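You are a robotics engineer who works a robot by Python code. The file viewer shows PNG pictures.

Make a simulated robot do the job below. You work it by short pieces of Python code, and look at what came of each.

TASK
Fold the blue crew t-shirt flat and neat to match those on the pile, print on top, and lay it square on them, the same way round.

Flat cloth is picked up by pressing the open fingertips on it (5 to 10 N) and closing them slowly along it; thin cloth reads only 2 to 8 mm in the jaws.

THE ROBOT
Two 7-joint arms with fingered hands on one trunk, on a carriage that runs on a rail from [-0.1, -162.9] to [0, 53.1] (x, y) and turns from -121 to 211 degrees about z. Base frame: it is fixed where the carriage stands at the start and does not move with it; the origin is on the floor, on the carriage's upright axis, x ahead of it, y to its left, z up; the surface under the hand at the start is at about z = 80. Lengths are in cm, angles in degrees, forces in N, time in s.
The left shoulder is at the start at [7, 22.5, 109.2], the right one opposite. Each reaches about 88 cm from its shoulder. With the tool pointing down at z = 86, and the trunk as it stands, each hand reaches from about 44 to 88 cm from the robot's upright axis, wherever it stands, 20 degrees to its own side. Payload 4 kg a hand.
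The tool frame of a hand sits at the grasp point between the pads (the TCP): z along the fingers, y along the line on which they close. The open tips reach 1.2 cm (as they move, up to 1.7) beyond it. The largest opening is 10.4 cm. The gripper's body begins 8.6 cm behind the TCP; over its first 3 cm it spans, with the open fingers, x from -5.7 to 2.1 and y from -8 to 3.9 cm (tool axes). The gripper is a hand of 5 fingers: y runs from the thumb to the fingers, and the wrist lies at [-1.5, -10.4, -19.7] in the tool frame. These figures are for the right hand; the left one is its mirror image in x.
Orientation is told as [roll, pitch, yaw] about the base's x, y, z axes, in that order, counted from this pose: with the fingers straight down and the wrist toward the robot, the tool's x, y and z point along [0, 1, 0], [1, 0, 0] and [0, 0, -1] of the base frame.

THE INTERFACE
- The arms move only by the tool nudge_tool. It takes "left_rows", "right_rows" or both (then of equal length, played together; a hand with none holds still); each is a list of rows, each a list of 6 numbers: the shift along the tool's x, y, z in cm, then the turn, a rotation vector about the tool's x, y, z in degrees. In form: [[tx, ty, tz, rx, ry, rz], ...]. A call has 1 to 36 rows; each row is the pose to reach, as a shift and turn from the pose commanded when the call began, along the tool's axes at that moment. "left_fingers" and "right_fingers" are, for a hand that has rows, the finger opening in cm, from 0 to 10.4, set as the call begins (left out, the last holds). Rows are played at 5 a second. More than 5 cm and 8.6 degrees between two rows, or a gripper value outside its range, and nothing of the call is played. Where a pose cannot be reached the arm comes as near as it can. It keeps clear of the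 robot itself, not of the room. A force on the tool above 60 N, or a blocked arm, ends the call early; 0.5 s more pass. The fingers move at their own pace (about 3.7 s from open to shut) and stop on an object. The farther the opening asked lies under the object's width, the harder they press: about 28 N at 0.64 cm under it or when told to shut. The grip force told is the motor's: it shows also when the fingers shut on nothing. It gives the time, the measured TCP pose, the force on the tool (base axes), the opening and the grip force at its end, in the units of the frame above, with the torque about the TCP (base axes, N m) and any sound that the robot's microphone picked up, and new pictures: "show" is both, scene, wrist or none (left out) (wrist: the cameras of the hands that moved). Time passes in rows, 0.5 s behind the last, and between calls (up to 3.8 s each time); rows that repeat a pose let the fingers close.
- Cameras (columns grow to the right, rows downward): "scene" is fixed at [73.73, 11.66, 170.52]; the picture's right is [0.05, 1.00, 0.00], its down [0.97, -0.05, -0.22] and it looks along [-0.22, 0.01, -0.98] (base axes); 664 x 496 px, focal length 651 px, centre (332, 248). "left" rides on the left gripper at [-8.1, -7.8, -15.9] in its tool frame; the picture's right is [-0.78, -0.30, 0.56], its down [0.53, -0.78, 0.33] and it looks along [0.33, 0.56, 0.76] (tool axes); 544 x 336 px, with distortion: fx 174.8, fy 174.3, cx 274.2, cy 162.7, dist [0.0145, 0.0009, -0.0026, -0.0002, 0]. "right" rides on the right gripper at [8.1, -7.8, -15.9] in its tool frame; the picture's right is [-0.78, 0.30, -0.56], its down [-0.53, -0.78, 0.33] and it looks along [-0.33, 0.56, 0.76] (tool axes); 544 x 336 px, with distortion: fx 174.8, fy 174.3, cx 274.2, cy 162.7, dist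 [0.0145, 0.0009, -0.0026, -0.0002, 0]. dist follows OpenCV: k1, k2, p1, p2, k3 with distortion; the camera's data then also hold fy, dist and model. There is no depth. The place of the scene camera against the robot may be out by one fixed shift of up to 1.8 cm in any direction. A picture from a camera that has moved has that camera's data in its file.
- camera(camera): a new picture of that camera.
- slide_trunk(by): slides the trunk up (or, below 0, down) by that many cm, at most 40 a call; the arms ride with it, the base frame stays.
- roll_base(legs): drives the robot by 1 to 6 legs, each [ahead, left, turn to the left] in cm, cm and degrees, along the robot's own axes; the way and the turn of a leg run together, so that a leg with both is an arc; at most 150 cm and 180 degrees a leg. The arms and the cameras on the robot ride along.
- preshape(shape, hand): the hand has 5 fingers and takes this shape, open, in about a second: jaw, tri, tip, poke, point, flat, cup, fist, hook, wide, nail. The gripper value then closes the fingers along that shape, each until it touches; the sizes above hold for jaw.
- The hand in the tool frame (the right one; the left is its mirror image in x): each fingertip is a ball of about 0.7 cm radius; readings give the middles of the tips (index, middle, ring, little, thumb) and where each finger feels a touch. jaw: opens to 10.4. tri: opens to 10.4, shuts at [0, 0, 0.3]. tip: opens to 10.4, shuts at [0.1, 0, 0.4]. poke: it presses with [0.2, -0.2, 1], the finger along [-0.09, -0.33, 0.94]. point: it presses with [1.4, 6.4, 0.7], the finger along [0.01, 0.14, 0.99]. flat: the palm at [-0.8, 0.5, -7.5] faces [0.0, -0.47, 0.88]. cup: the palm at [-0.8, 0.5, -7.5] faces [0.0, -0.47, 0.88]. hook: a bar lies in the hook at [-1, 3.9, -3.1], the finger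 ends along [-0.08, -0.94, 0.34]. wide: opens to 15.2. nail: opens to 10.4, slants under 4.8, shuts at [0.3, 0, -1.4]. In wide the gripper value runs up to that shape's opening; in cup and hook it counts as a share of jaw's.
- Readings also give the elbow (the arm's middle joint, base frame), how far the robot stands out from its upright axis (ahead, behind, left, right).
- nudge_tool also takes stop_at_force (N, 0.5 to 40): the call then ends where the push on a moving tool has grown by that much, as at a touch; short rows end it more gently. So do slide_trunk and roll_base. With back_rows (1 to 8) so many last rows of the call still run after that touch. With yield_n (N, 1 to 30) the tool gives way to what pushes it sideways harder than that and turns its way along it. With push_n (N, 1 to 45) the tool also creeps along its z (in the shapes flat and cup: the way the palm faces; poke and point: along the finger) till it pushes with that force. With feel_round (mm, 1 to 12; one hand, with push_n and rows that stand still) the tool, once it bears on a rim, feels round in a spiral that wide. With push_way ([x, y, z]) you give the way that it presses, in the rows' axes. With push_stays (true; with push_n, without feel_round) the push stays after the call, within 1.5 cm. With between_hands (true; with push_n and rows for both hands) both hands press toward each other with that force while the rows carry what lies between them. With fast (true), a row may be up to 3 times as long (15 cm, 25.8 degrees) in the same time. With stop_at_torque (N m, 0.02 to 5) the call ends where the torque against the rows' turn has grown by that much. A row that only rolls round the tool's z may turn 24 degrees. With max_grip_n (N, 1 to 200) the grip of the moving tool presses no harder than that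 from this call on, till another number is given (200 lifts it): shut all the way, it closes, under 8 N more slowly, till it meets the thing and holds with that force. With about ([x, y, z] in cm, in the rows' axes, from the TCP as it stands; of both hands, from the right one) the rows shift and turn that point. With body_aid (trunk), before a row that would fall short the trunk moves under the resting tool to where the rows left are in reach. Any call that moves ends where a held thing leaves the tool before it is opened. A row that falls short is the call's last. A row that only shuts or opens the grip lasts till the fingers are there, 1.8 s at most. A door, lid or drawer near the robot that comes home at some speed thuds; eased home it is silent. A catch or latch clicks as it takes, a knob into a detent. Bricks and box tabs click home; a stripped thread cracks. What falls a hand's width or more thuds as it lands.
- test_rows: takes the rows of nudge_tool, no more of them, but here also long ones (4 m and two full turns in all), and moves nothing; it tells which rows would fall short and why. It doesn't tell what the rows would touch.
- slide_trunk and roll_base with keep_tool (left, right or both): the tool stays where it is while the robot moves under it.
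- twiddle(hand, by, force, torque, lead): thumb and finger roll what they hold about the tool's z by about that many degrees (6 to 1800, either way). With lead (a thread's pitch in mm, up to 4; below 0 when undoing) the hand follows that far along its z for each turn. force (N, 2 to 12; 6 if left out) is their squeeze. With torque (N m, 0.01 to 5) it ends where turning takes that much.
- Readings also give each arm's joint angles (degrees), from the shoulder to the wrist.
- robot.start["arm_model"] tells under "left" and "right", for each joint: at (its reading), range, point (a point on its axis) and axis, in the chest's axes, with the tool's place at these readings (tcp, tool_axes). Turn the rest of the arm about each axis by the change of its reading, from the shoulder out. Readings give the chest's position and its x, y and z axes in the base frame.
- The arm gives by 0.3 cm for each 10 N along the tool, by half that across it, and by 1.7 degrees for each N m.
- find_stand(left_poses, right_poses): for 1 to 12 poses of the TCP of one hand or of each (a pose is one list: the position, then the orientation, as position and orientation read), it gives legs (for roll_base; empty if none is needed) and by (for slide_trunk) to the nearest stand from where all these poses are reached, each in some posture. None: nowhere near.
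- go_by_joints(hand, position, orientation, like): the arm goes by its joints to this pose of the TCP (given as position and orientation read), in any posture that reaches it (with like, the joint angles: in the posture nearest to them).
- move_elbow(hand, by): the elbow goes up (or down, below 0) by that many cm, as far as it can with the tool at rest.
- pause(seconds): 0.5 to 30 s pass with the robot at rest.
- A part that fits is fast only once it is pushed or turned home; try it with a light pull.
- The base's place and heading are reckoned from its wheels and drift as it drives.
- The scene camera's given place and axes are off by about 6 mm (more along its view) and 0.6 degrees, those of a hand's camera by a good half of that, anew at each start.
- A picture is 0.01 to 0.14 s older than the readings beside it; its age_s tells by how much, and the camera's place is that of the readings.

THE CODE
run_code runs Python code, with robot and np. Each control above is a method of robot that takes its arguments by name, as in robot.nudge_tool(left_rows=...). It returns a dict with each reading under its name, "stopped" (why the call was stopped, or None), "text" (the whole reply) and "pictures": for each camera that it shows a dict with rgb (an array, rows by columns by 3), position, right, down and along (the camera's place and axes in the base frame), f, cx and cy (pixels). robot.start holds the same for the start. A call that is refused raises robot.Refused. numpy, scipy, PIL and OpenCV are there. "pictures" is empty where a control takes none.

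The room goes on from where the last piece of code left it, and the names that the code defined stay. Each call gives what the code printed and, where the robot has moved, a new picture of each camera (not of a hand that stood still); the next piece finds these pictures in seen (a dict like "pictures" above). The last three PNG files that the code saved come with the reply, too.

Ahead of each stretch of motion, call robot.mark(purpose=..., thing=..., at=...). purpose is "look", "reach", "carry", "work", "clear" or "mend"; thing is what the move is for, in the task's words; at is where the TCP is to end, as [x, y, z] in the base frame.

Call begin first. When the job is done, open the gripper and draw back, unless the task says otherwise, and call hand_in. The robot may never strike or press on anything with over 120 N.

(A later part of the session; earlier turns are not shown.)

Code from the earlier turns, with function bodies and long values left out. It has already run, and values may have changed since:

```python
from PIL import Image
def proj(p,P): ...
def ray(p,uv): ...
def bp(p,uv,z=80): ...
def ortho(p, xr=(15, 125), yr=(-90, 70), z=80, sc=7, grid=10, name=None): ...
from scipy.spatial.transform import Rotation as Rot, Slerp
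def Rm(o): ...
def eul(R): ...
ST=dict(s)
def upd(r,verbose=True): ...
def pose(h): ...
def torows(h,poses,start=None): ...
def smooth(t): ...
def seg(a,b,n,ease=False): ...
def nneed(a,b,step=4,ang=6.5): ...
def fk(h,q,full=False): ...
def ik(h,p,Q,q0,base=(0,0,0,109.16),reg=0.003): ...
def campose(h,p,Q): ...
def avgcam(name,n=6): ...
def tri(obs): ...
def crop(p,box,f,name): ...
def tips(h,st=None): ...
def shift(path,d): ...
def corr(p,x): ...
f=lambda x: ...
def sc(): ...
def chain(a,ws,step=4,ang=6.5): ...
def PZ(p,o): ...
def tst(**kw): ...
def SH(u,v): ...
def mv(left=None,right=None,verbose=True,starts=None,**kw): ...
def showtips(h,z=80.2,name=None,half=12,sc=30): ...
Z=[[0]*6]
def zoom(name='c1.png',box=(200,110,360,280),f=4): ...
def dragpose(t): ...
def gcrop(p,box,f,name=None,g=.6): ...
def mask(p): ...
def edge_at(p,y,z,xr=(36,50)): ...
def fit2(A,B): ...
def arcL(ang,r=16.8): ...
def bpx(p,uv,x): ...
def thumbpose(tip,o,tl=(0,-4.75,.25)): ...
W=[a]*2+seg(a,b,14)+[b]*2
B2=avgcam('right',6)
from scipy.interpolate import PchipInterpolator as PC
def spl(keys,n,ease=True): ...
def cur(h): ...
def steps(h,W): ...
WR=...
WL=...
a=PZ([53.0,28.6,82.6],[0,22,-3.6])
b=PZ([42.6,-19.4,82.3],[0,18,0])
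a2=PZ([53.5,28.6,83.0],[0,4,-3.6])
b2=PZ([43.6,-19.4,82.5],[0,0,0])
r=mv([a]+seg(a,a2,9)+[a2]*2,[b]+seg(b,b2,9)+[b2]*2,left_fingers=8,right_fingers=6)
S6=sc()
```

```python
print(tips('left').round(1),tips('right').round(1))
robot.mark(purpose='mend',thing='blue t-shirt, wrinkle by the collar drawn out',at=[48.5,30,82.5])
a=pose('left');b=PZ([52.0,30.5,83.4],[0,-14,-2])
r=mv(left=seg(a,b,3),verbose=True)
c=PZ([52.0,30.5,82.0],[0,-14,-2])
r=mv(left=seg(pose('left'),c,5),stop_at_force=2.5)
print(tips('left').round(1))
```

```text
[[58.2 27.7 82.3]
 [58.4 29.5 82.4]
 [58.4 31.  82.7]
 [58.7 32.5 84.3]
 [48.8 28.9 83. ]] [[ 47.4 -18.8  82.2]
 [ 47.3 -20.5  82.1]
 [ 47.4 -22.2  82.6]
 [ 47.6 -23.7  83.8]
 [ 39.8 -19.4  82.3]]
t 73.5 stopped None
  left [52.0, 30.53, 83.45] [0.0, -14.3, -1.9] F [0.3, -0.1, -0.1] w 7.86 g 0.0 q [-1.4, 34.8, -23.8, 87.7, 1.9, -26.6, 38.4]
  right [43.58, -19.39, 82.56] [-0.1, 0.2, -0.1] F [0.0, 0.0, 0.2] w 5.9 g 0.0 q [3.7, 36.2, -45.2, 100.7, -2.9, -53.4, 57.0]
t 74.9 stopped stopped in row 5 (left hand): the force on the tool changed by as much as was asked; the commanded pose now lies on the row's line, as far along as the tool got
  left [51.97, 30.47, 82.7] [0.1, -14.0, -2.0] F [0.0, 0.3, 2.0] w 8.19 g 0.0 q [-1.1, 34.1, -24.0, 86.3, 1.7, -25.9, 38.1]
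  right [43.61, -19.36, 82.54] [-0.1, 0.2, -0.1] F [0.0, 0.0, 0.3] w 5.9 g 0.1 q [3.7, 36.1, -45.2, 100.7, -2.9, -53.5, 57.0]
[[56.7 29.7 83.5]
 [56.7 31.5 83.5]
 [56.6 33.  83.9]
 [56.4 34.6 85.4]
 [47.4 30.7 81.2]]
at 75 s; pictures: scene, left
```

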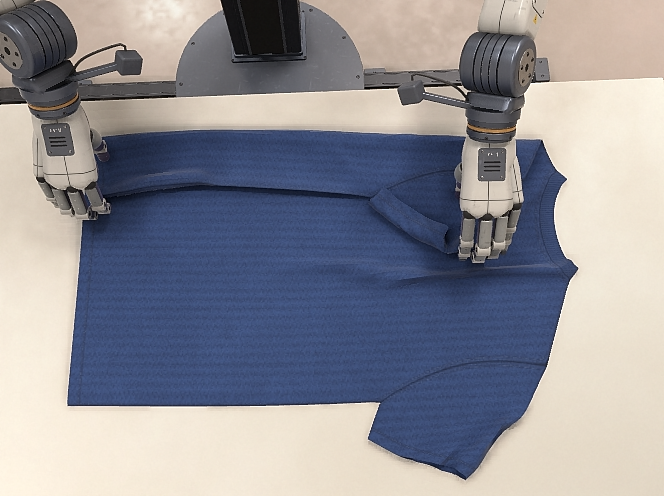

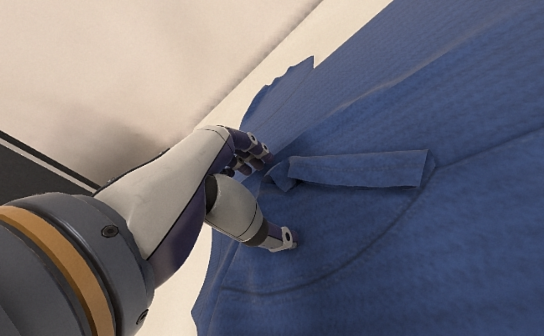

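```python
a=pose('left');b=(a[0]+[-3.3,0,0],a[1])
r=mv(left=seg(a,b,6),push_n=2.5,push_way=list(map(float,a[1].T@[0,0,-1])))
S6=sc();ortho(S6,xr=(22,92),yr=(-35,62),z=80.5,sc=12,grid=5,name='c2.png');
```

```text
t 76.7 stopped None
  left [48.68, 30.51, 82.64] [0.0, -13.9, -1.9] F [1.4, -0.1, 3.3] w 8.06 g 0.2 q [-7.4, 34.5, -20.9, 91.1, -0.8, -25.8, 39.1]
  right [43.59, -19.4, 82.55] [-0.1, 0.2, -0.1] F [-0.2, -0.2, 0.0] w 5.9 g 0.0 q [3.7, 36.1, -45.2, 100.7, -2.9, -53.4, 57.0]
at 77 s; pictures: scene, left, c2.png
```

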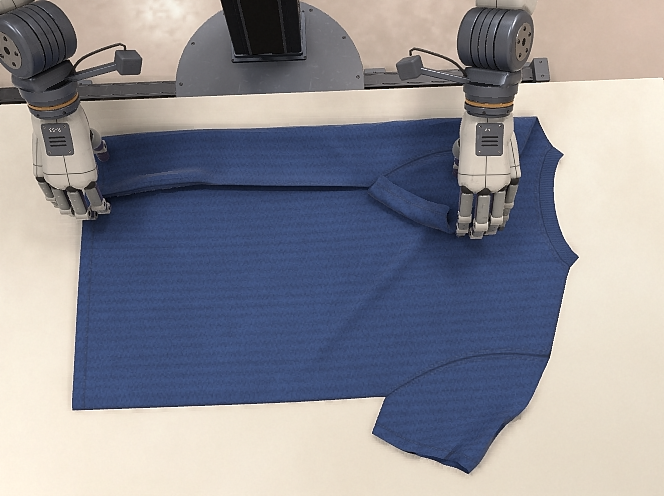

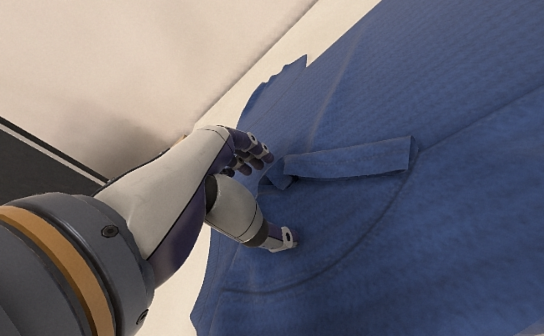

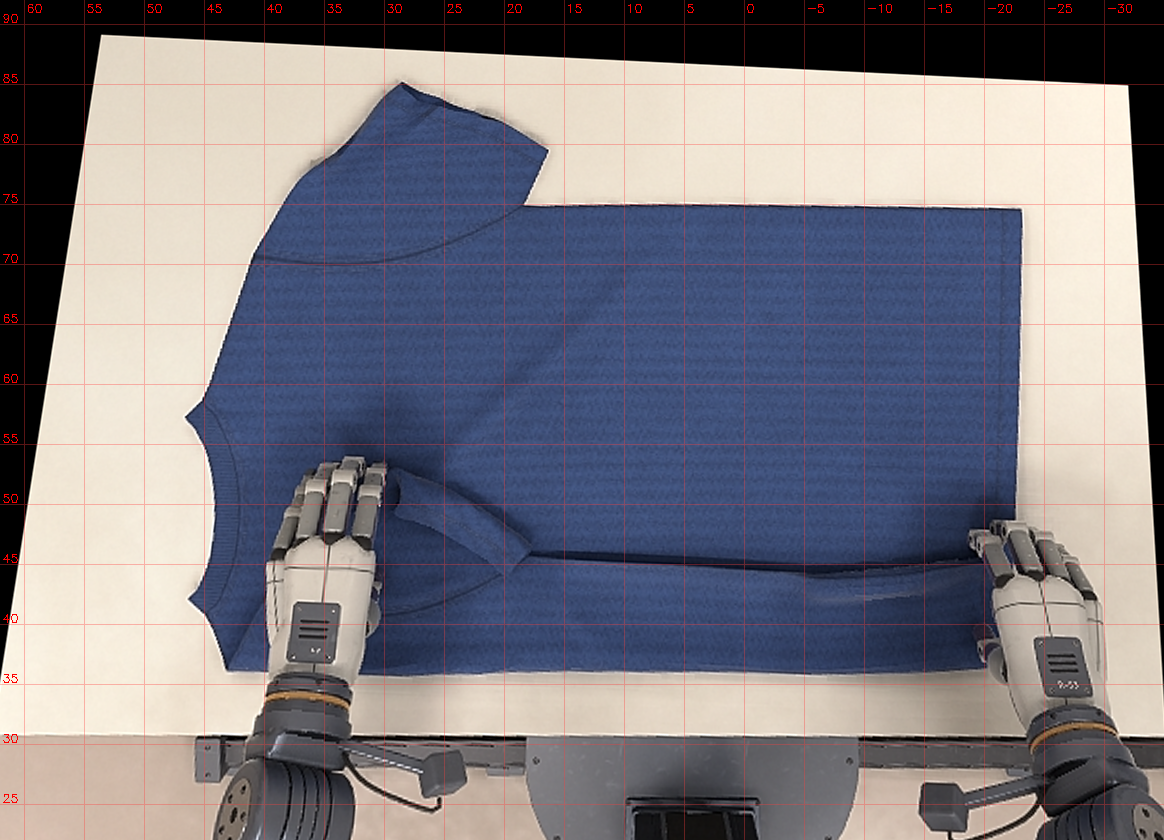

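```python
A=avgcam('left',6)
gcrop(A,(240,110,440,260),6,'c1.png');gcrop(S6,(350,150,480,260),9,'c3.png');
```

```text
at 77 s; pictures: c1.png, c3.png
```

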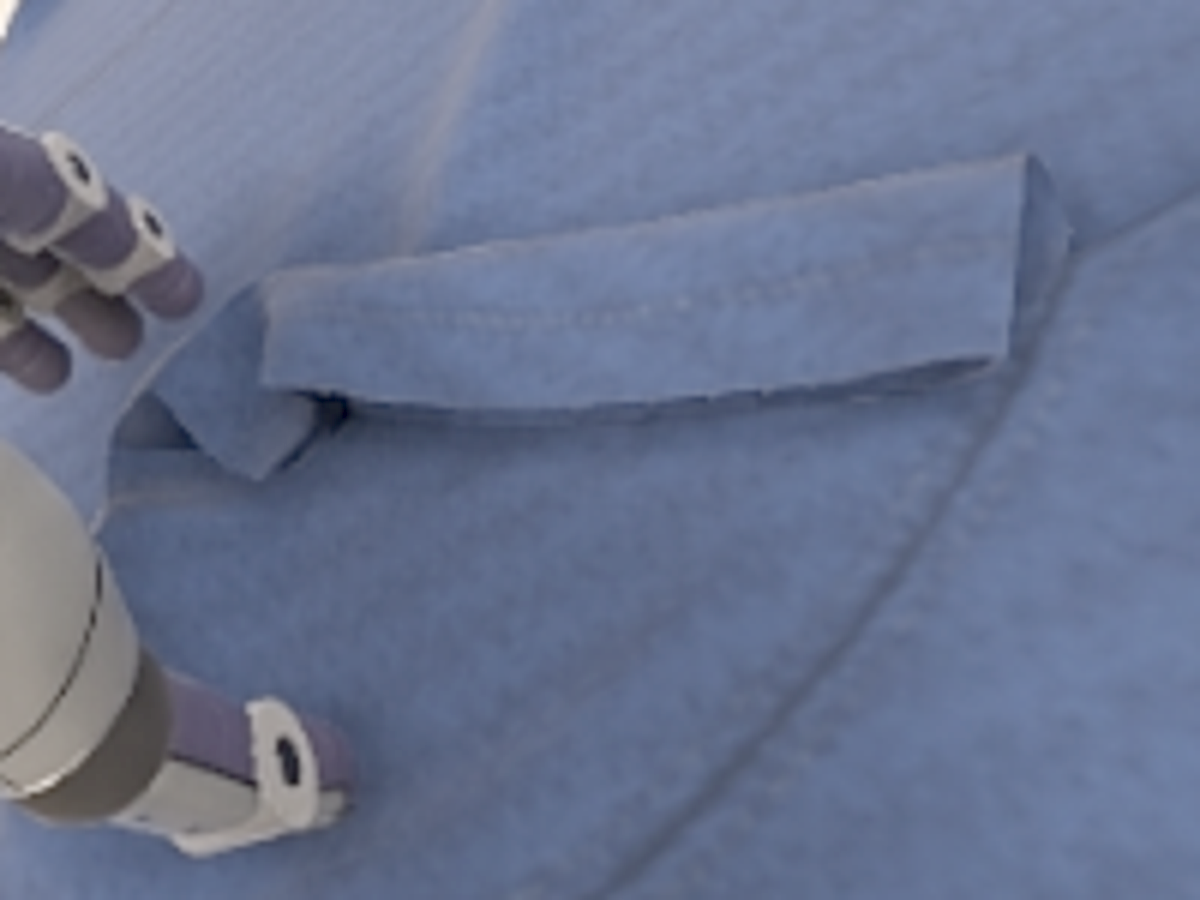

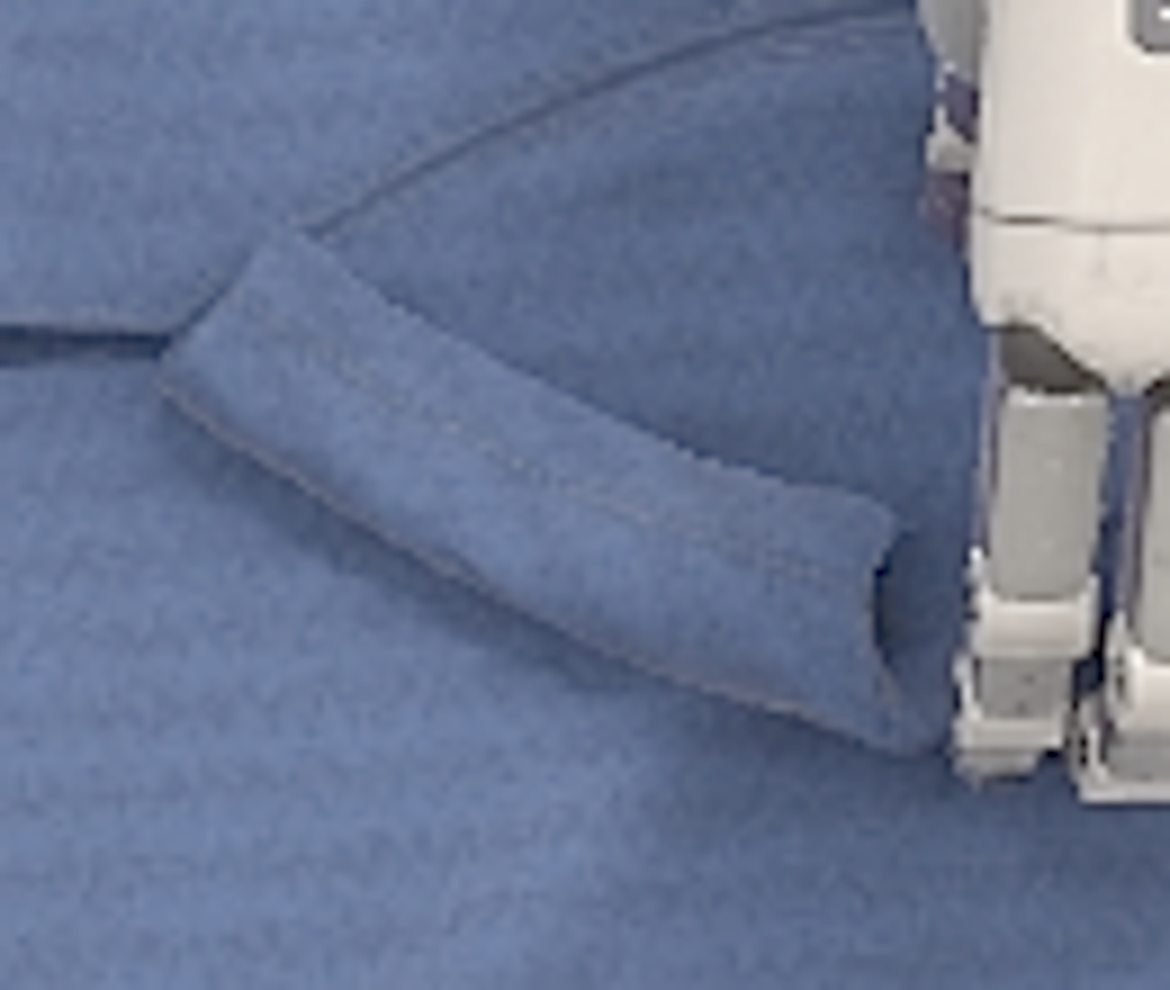

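```python
la=lambda x,y:(240+x/6-.4,110+y/6-.4); sa=lambda x,y:(350+x/9-.45,150+y/9-.45)
print('corner lo',tri([(A,la(1005,357)),(S6,sa(283,225))]))
print('apex lo',tri([(A,la(1028,153)),(S6,sa(160,378))]))
print('edge hi',tri([(A,la(262,385)),(S6,sa(897,513))]))
print('apex hi',tri([(A,la(265,278)),(S6,sa(905,730))]))
print(tips('left').round(1))
```

```text
corner lo (array([44.45, 19.61, 82.04]), [array([-1.1,  0.2]), array([-0.4, -0.1])])
apex lo (array([46.84, 17.56, 82.01]), [array([-0.7,  0.2]), array([-0.3, -0.1])])
edge hi (array([49.96, 28.59, 83.45]), [array([ 0.1, -0.1]), array([0.1, 0. ])])
apex hi (array([53.23, 28.34, 82.78]), [array([-1.4,  0.8]), array([-1.4,  0.4])])
[[53.4 29.8 83.4]
 [53.5 31.5 83.5]
 [53.3 33.1 83.8]
 [53.1 34.6 85.3]
 [44.1 30.7 81.1]]
at 77 s; pictures: none, as the robot has not moved
```

```python
tl=ST['left_fingertips'][4]
o=[0,-16,-8]
W=[thumbpose(t,o,tl) for t in([44.2,30.3,82.0],[44.8,29.2,82.5],[46,28.1,82.6],[47.5,27.3,82.6],[49,26.7,82.6],[50.5,26.2,82.6],[52,25.8,82.6],[53.5,25.4,82.5],[55,25.1,82.3],[56.5,24.9,82.1],[58,24.8,82.1],[59.3,24.8,82.6],[60.3,24.8,84],[61,24.8,86])]
a=pose('right');WR=spl([(0,*cur('right')),(.3,[43.8,-19.4,86],[0,0,0]),(1,[58,-19.4,90],[0,0,0])],len(W))
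print(steps('left',W),tst(left=W,right=WR))
robot.mark(purpose='work',thing='blue t-shirt, near cuff brushed flat',at=list(W[-1][0]))
r=mv(W,WR)
S7=sc();ortho(S7,xr=(22,92),yr=(-35,62),z=80.5,sc=12,grid=5,name='c2.png');
```

```text
(np.float64(2.1), np.float64(6.5)) every row is in reach
t 79.9 stopped None
  left [65.41, 24.12, 87.57] [-0.2, -16.0, -8.1] F [0.3, 0.2, 0.0] w 7.78 g 0.1 q [24.4, 28.7, -38.1, 70.4, 15.1, -26.9, 28.4]
  right [58.03, -19.32, 89.96] [-0.1, 0.3, 0.0] F [0.2, 0.2, 0.2] w 5.9 g 0.0 q [24.9, 30.1, -43.8, 88.1, 14.3, -59.1, 42.7]
at 80 s; pictures: scene, right, left, c2.png
```

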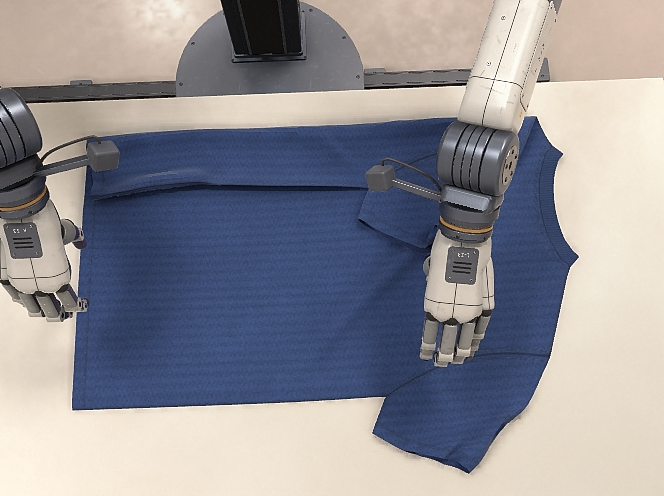

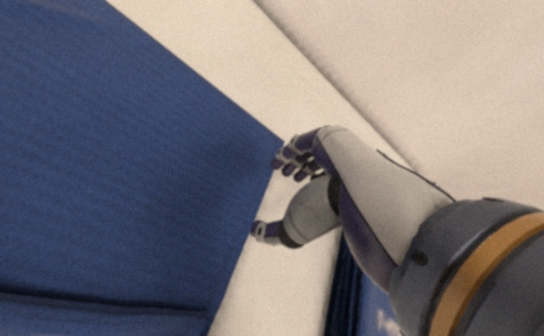

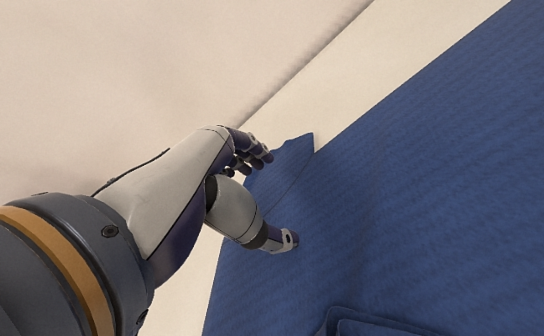

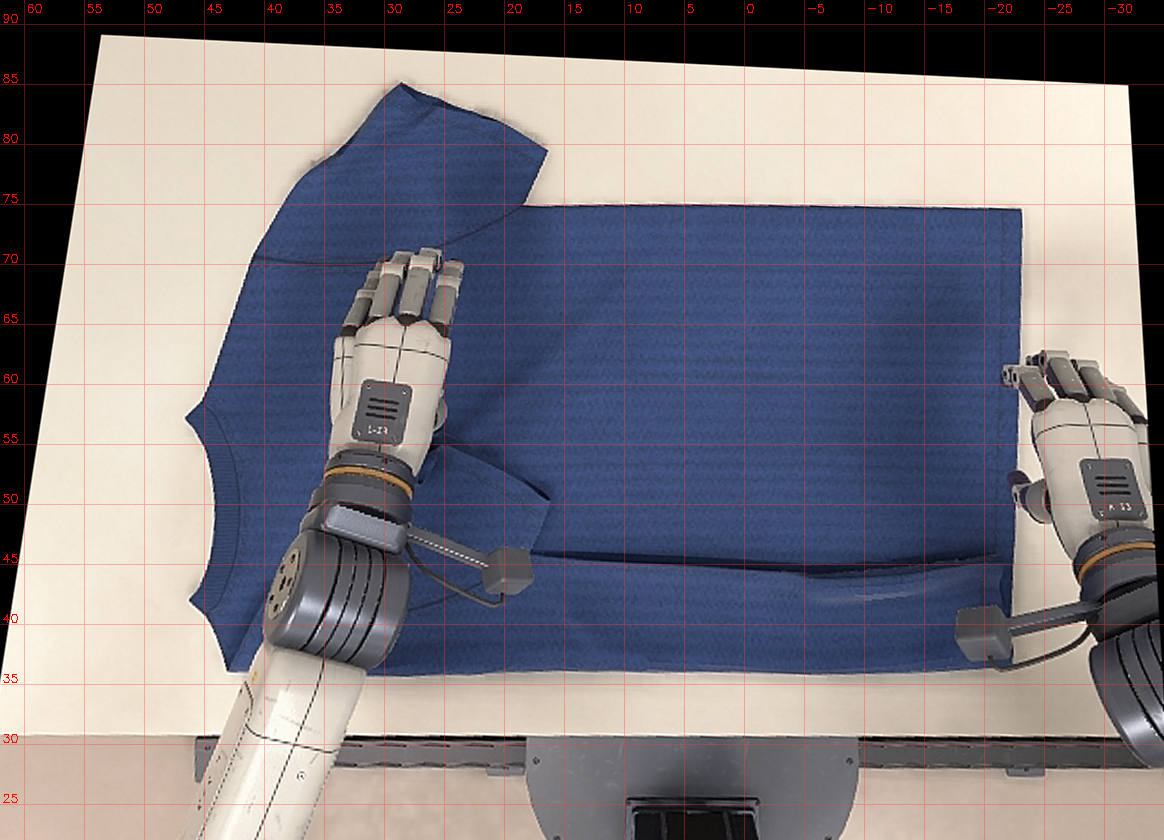

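```python
robot.mark(purpose='reach',thing='blue t-shirt, far sleeve and far hem corner',at=[83,27,82])
r=upd(robot.slide_trunk(by=-22,keep_tool='both'))
r=upd(robot.roll_base(legs=[[0,0,-14]],keep_tool='both'))
print(r['robot x, y, heading'],r['chest position'],r['left_elbow'],r['right_elbow'])
for x in(82,84,85,86,87): print(x,tst(left=[PZ([x,27,82],[0,0,-15])])[:90])
for x in(72,73,74,75): print(x,tst(right=[PZ([x,-19,81.4],[0,0,0])])[:90])
A0=avgcam('left',4)
```

```text
t 83.9 stopped None
  left [65.42, 24.14, 87.61] [-0.2, -16.1, -8.1] F [0.2, 0.1, -0.2] w 7.78 g 0.0 q [35.0, 41.0, -35.1, 99.7, 28.7, -57.5, 29.9]
  right [57.99, -19.36, 90.05] [0.0, 0.1, 0.0] F [0.3, 0.0, 0.0] w 5.9 g 0.1 q [40.5, 35.4, -37.2, 109.8, 29.9, -89.7, 41.2]
t 86.5 stopped None
  left [65.51, 23.86, 87.58] [-0.3, -16.1, -8.2] F [0.3, -0.1, 0.0] w 7.78 g 0.1 q [13.6, 61.7, -19.3, 110.2, 29.9, -52.6, 43.0]
  right [57.93, -19.65, 90.0] [-0.2, 0.0, -0.4] F [-0.1, -0.2, 0.0] w 5.9 g 0.0 q [49.1, 17.5, -46.5, 96.7, 26.9, -86.9, 35.0]
[-0.02, 0.17, -14.3] [0.01, 0.01, 117.1] [25.2, 47.4, 101.3] [24.0, -38.4, 96.6]
82 every row is in reach
84 every row is in reach
85 every row is in reach
86 left hand would fall short: row 1 (row 1: the arm is stretched; short by 0.6 cm and 0.0 de
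87 left hand would fall short: row 1 (row 1: the arm is stretched; short by 1.4 cm and 1.0 de
72 every row is in reach
73 every row is in reach
74 every row is in reach
75 every row is in reach
at 87 s; pictures: scene, right
```

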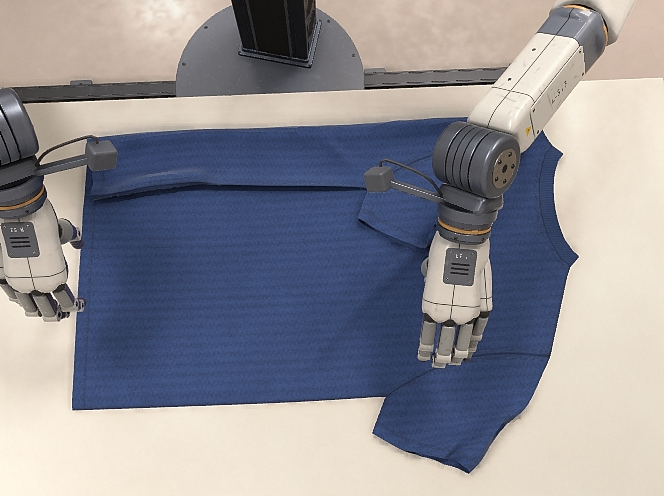

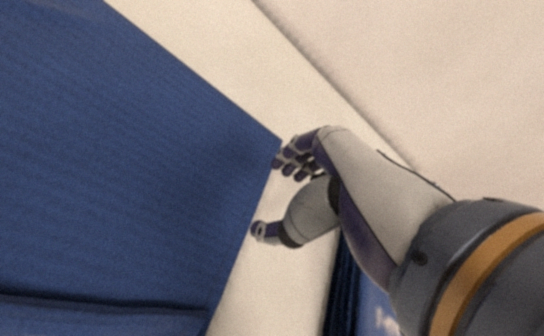

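```python
S8=sc();gcrop(S8,(360,380,560,490),6,'c3.png')
a=PZ([81.5,28.5,87.5],[0,-4,-12]);b=PZ([71.2,-18.4,85],[0,-1.2,0])
r=mv(seg(pose('left'),a,7,True),seg(pose('right'),b,7,True),left_fingers=5.5,right_fingers=4.4)
A=avgcam('left',6);gcrop(A,(220,100,400,260),6,'c1.png')
Image.fromarray(np.hstack([showtips('left'),showtips('right')])).save('c2.png')
```

```text
t 88.4 stopped None
  left [81.5, 28.47, 87.46] [0.1, -3.8, -12.0] F [-0.2, -0.3, -0.2] w 5.49 g 0.1 q [53.4, 43.1, -31.9, 55.7, 52.2, -57.3, -1.9]
  right [71.17, -18.47, 85.0] [-0.2, -1.1, -0.2] F [-0.1, 0.2, -0.1] w 4.38 g 0.1 q [59.1, 1.8, -47.6, 54.4, 25.6, -64.2, 24.3]
at 88 s; pictures: scene, right, left, c3.png, c1.png, c2.png
```

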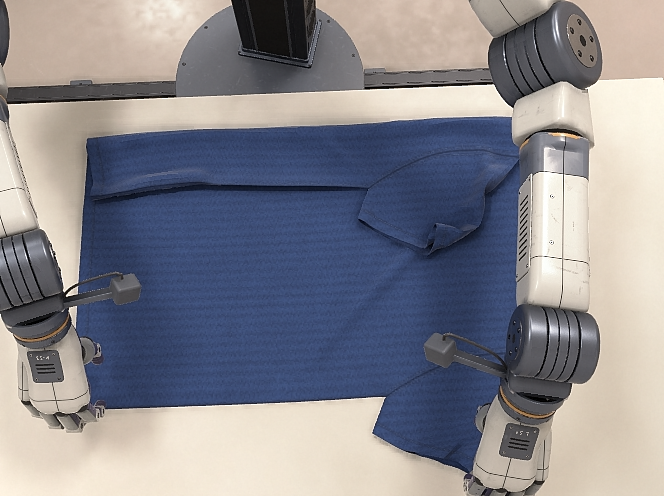

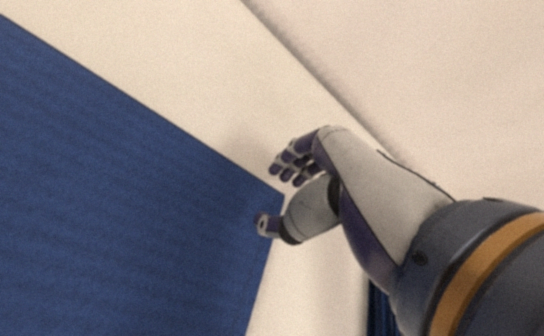

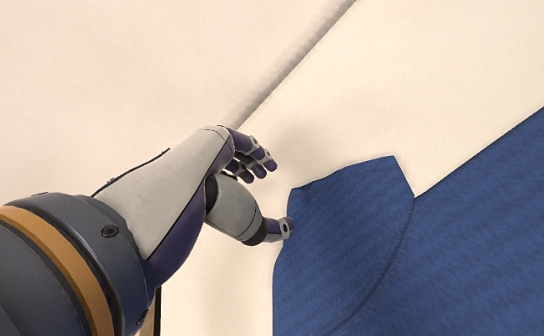

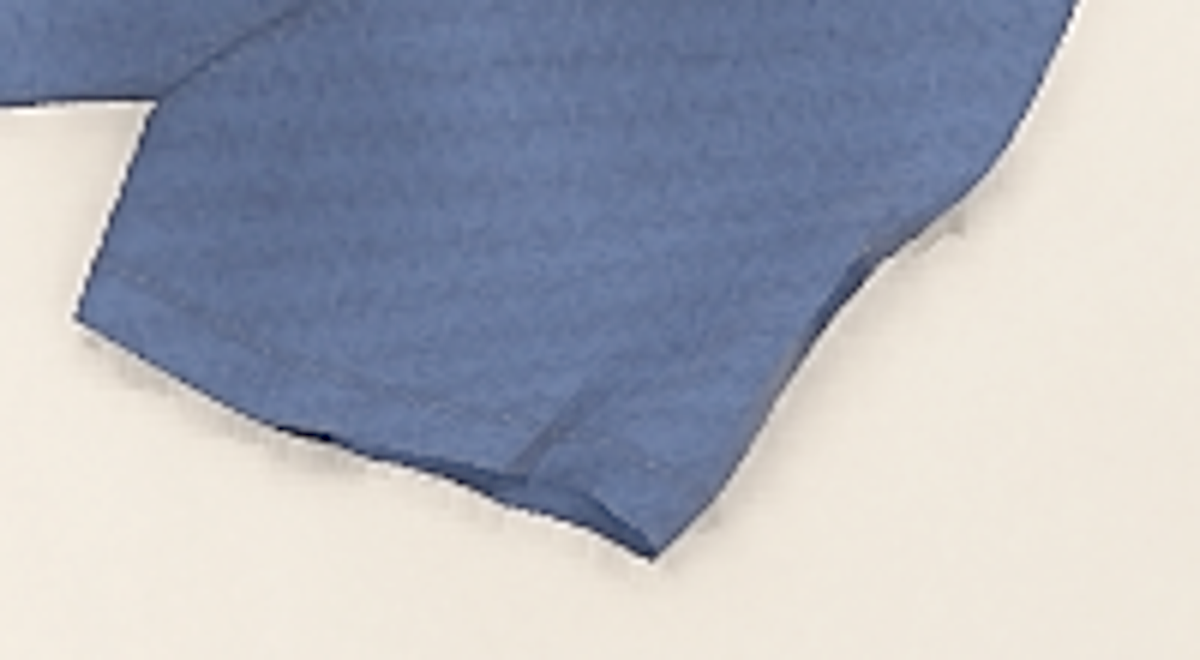

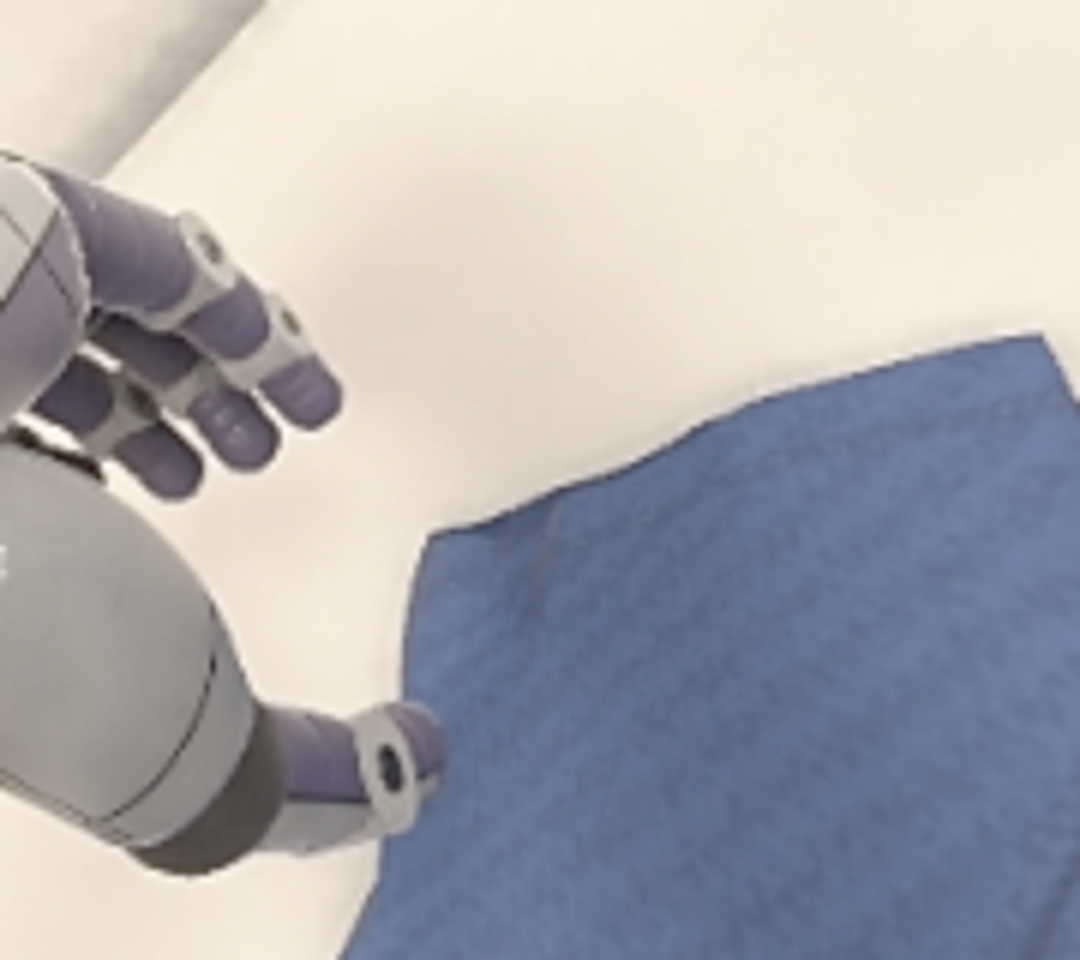

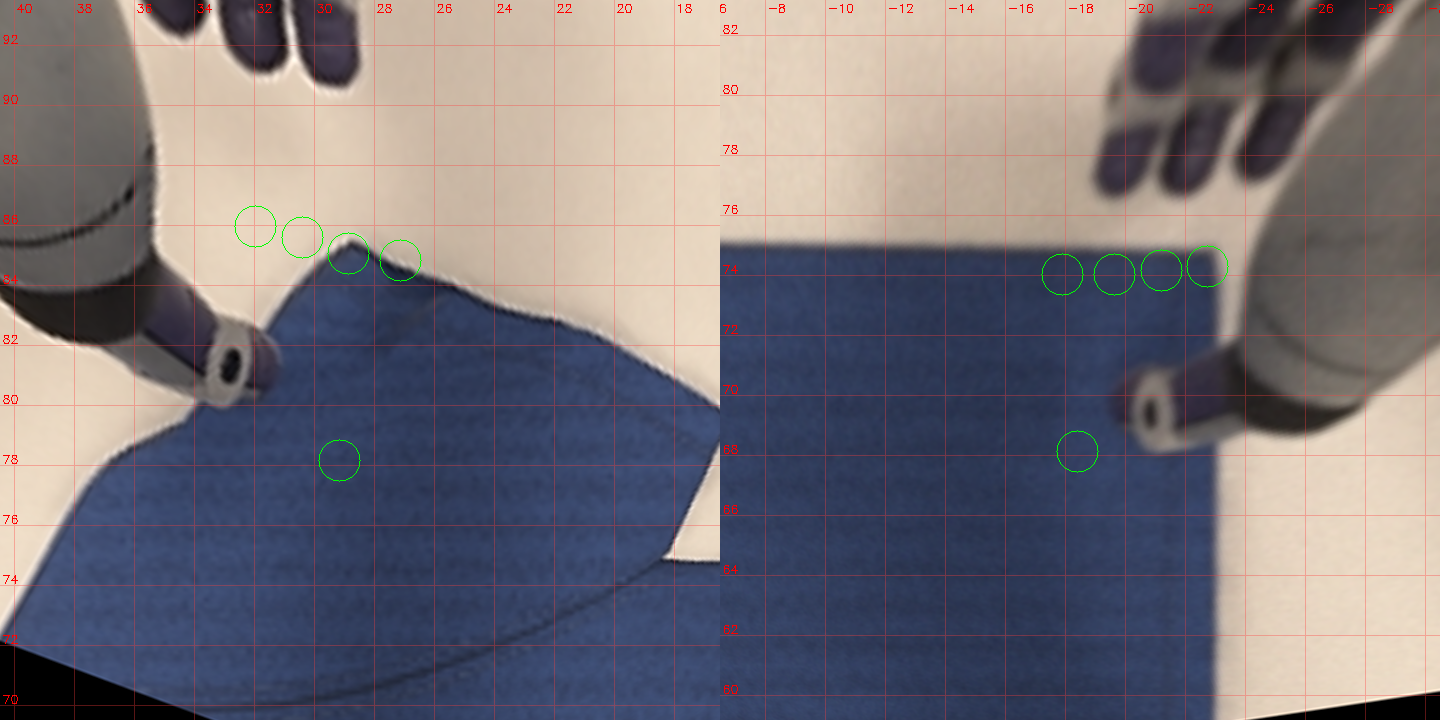

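```python
a=PZ([81.1,27.7,81.9],[0,-0.2,-20]);b=PZ([71.2,-18.5,81.8],[0,-1.0,0])
r=mv(seg(pose('left'),a,5,True),seg(pose('right'),b,5,True),left_fingers=4.5,verbose=False)
r=upd(robot.nudge_tool(left_rows=Z*5,right_rows=Z*5,push_n=8))
for h in('left','right'):
    F=np.array(r[h+'_ft_force']);M=np.array(r[h+'_moment']);c=np.array([-M[1],M[0],0])/F[2]*100
    print(h,'centre of push in tool axes',(pose(h)[1].T@c).round(1),r[h+'_fingertips'])
Image.fromarray(np.hstack([showtips('left',z=80.6),showtips('right',z=80.6)])).save('c2.png')
```

```text
t 91.3 stopped None
  left [81.08, 27.68, 81.34] [-0.2, -0.7, -19.8] F [0.1, -0.1, 7.0] w 4.53 g 0.0 q [53.9, 37.9, -31.7, 42.6, 58.9, -53.8, -19.2]
  right [71.24, -18.37, 81.4] [0.3, -1.3, 0.3] F [-0.4, -0.5, 8.0] w 4.4 g 0.0 q [57.3, 0.5, -47.7, 49.3, 25.2, -58.5, 22.8]
left centre of push in tool axes [-0.2 -3.  -0. ] [[-0.67, 2.88, 0.38], [1.14, 2.89, 0.39], [2.73, 3.04, 0.07], [4.28, 3.14, -1.32], [-0.01, -2.96, 0.34]]
right centre of push in tool axes [ 0.3 -3.  -0.1] [[0.59, 2.85, 0.44], [-1.15, 2.85, 0.42], [-2.72, 2.99, 0.02], [-4.26, 3.17, -1.24], [-0.16, -3.02, 0.31]]
at 91 s; pictures: scene, right, left, c2.png
```

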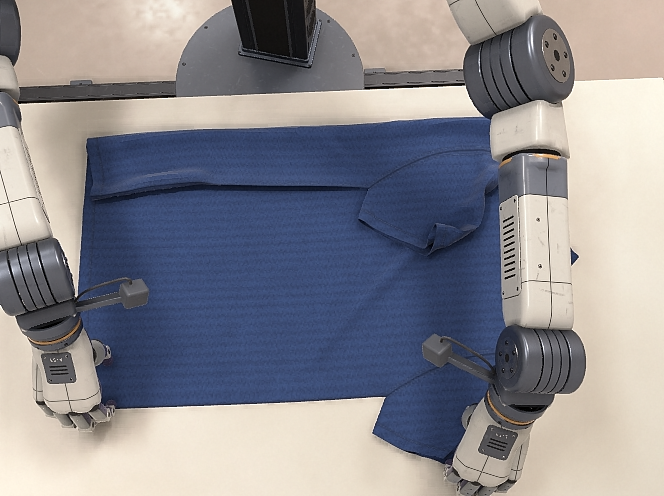

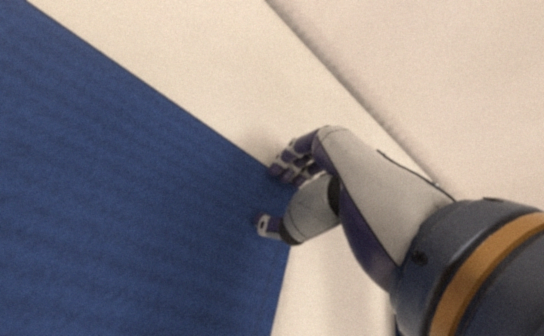

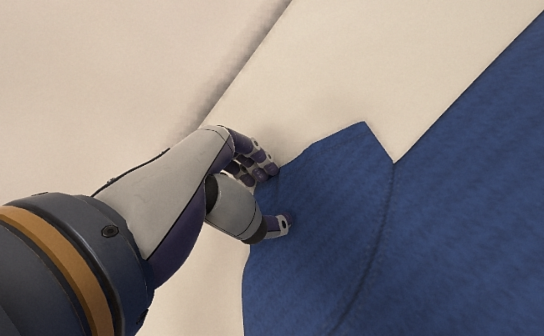

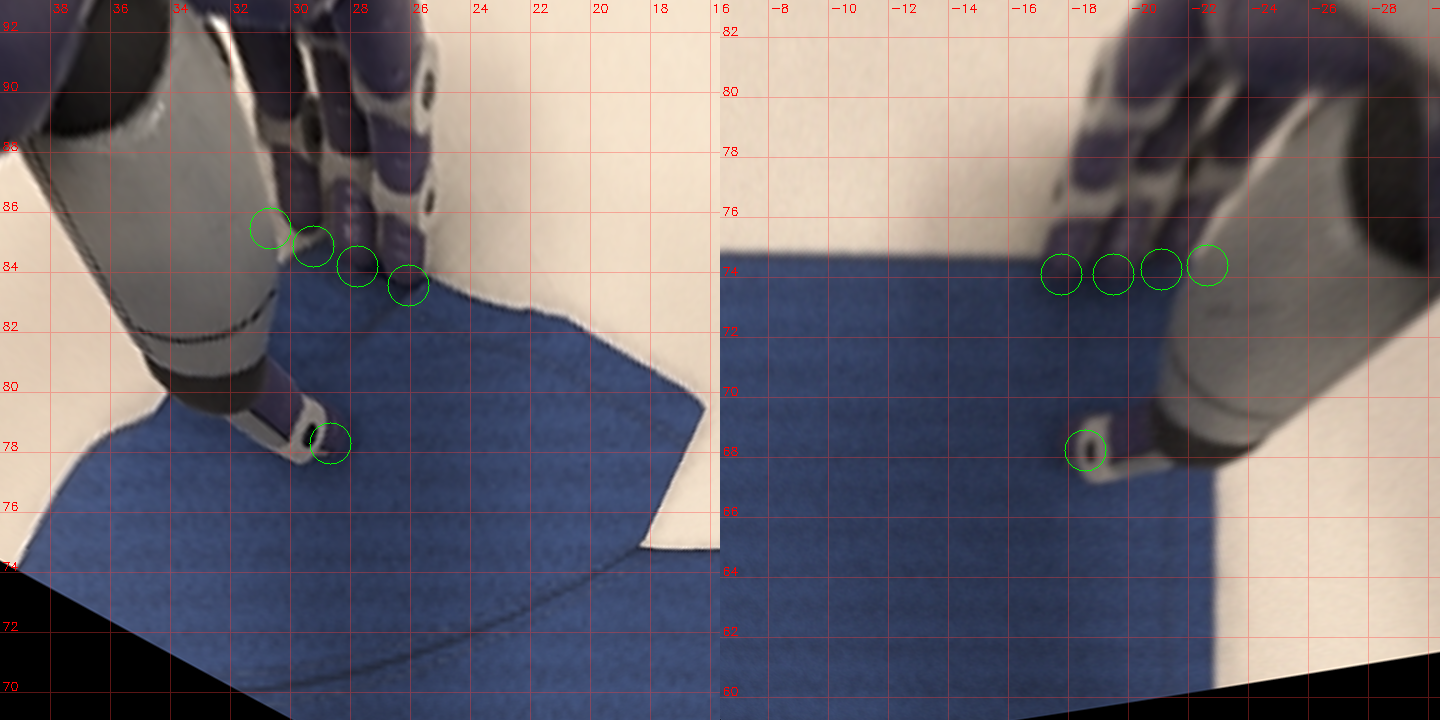

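```python
def cop(r):
    for h in('left','right'):
        F=np.array(r[h+'_ft_force']);M=np.array(r[h+'_moment'])
        if F[2]>1.5:
            c=np.array([-M[1],M[0],0])/F[2]*100
            print('  ',h,'centre of push',(pose(h)[1].T@c).round(1)[:2],r[h+'_fingertips'])
r=upd(robot.nudge_tool(left_rows=[[0,0,0,1.2,0,0]]*2,right_rows=[[0,0,0,1.0,0,0]]*2,push_n=8));cop(r)
```

```text
t 92.3 stopped None
  left [81.16, 27.6, 81.32] [-0.2, 0.7, -20.2] F [0.0, 0.1, 8.8] w 4.45 g 0.1 q [55.6, 36.9, -32.1, 40.0, 58.8, -54.9, -20.5]
  right [71.24, -18.44, 81.38] [0.4, -0.3, 0.3] F [0.0, -0.7, 6.6] w 4.35 g 0.1 q [57.9, 0.1, -47.5, 48.1, 26.1, -58.9, 22.0]
   left centre of push [-0.  -1.7] [[-0.67, 2.88, 0.38], [1.14, 2.89, 0.39], [2.73, 3.04, 0.07], [4.28, 3.14, -1.32], [0.0, -3.11, 0.4]]
   right centre of push [-0.3 -2.9] [[0.59, 2.85, 0.44], [-1.15, 2.85, 0.42], [-2.72, 2.99, 0.02], [-4.26, 3.17, -1.24], [0.01, -3.05, 0.25]]
at 92 s; pictures: scene
```

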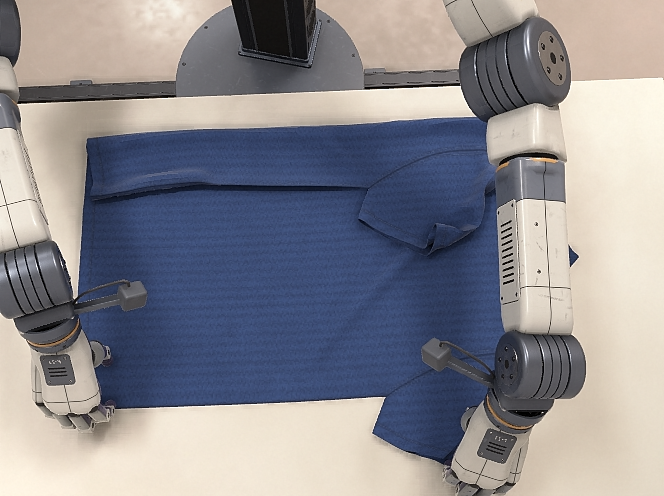

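```python
r=upd(robot.nudge_tool(left_rows=[[0,0,0,.3,0,0]]*2,right_rows=[[0,0,0,.9,0,0]]*2,push_n=8),False);cop(r)
r=upd(robot.nudge_tool(left_rows=Z*15,right_rows=Z*15,push_n=8,left_fingers=0,right_fingers=0,max_grip_n=7.5));cop(r)
zoom(box=(190,100,380,280),f=4)
S9=sc();ortho(S9,xr=(22,92),yr=(-35,62),z=80.5,sc=12,grid=5,name='c2.png');
```

```text
left centre of push [-0.   2.7] [[-0.67, 2.88, 0.38], [1.14, 2.89, 0.39], [2.73, 3.04, 0.07], [4.28, 3.14, -1.32], [-0.03, -3.13, 0.3]]
   right centre of push [-0.3  0.4] [[0.59, 2.85, 0.44], [-1.0, 2.89, 0.38], [-2.72, 2.99, 0.02], [-4.26, 3.17, -1.24], [0.01, -3.05, 0.25]]
t 98.3 stopped None
  left [81.06, 27.64, 81.38] [-0.2, 0.8, -20.2] F [-1.8, 0.9, 8.3] w 0.0 g 7.3 q [55.5, 37.0, -32.1, 40.3, 58.7, -55.1, -20.4]
  right [71.14, -18.37, 81.36] [0.1, 0.5, 0.4] F [-1.4, 0.1, 8.1] w 0.0 g 7.5 q [58.3, -0.4, -47.5, 47.2, 26.2, -59.5, 21.6]
   left centre of push [-0.3 -1.4] [[-0.74, 0.35, 0.37], [1.12, 0.47, 0.36], [2.77, 0.03, 0.06], [4.3, 0.22, -1.2], [0.02, -1.17, 0.43]]
   right centre of push [ 0.  -1.1] [[0.61, 0.07, 0.38], [-1.07, 0.33, 0.39], [-2.81, 0.0, 0.04], [-4.24, 0.23, -1.26], [-0.11, -1.36, 0.31]]
at 98 s; pictures: scene, right, left, c1.png, c2.png
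```

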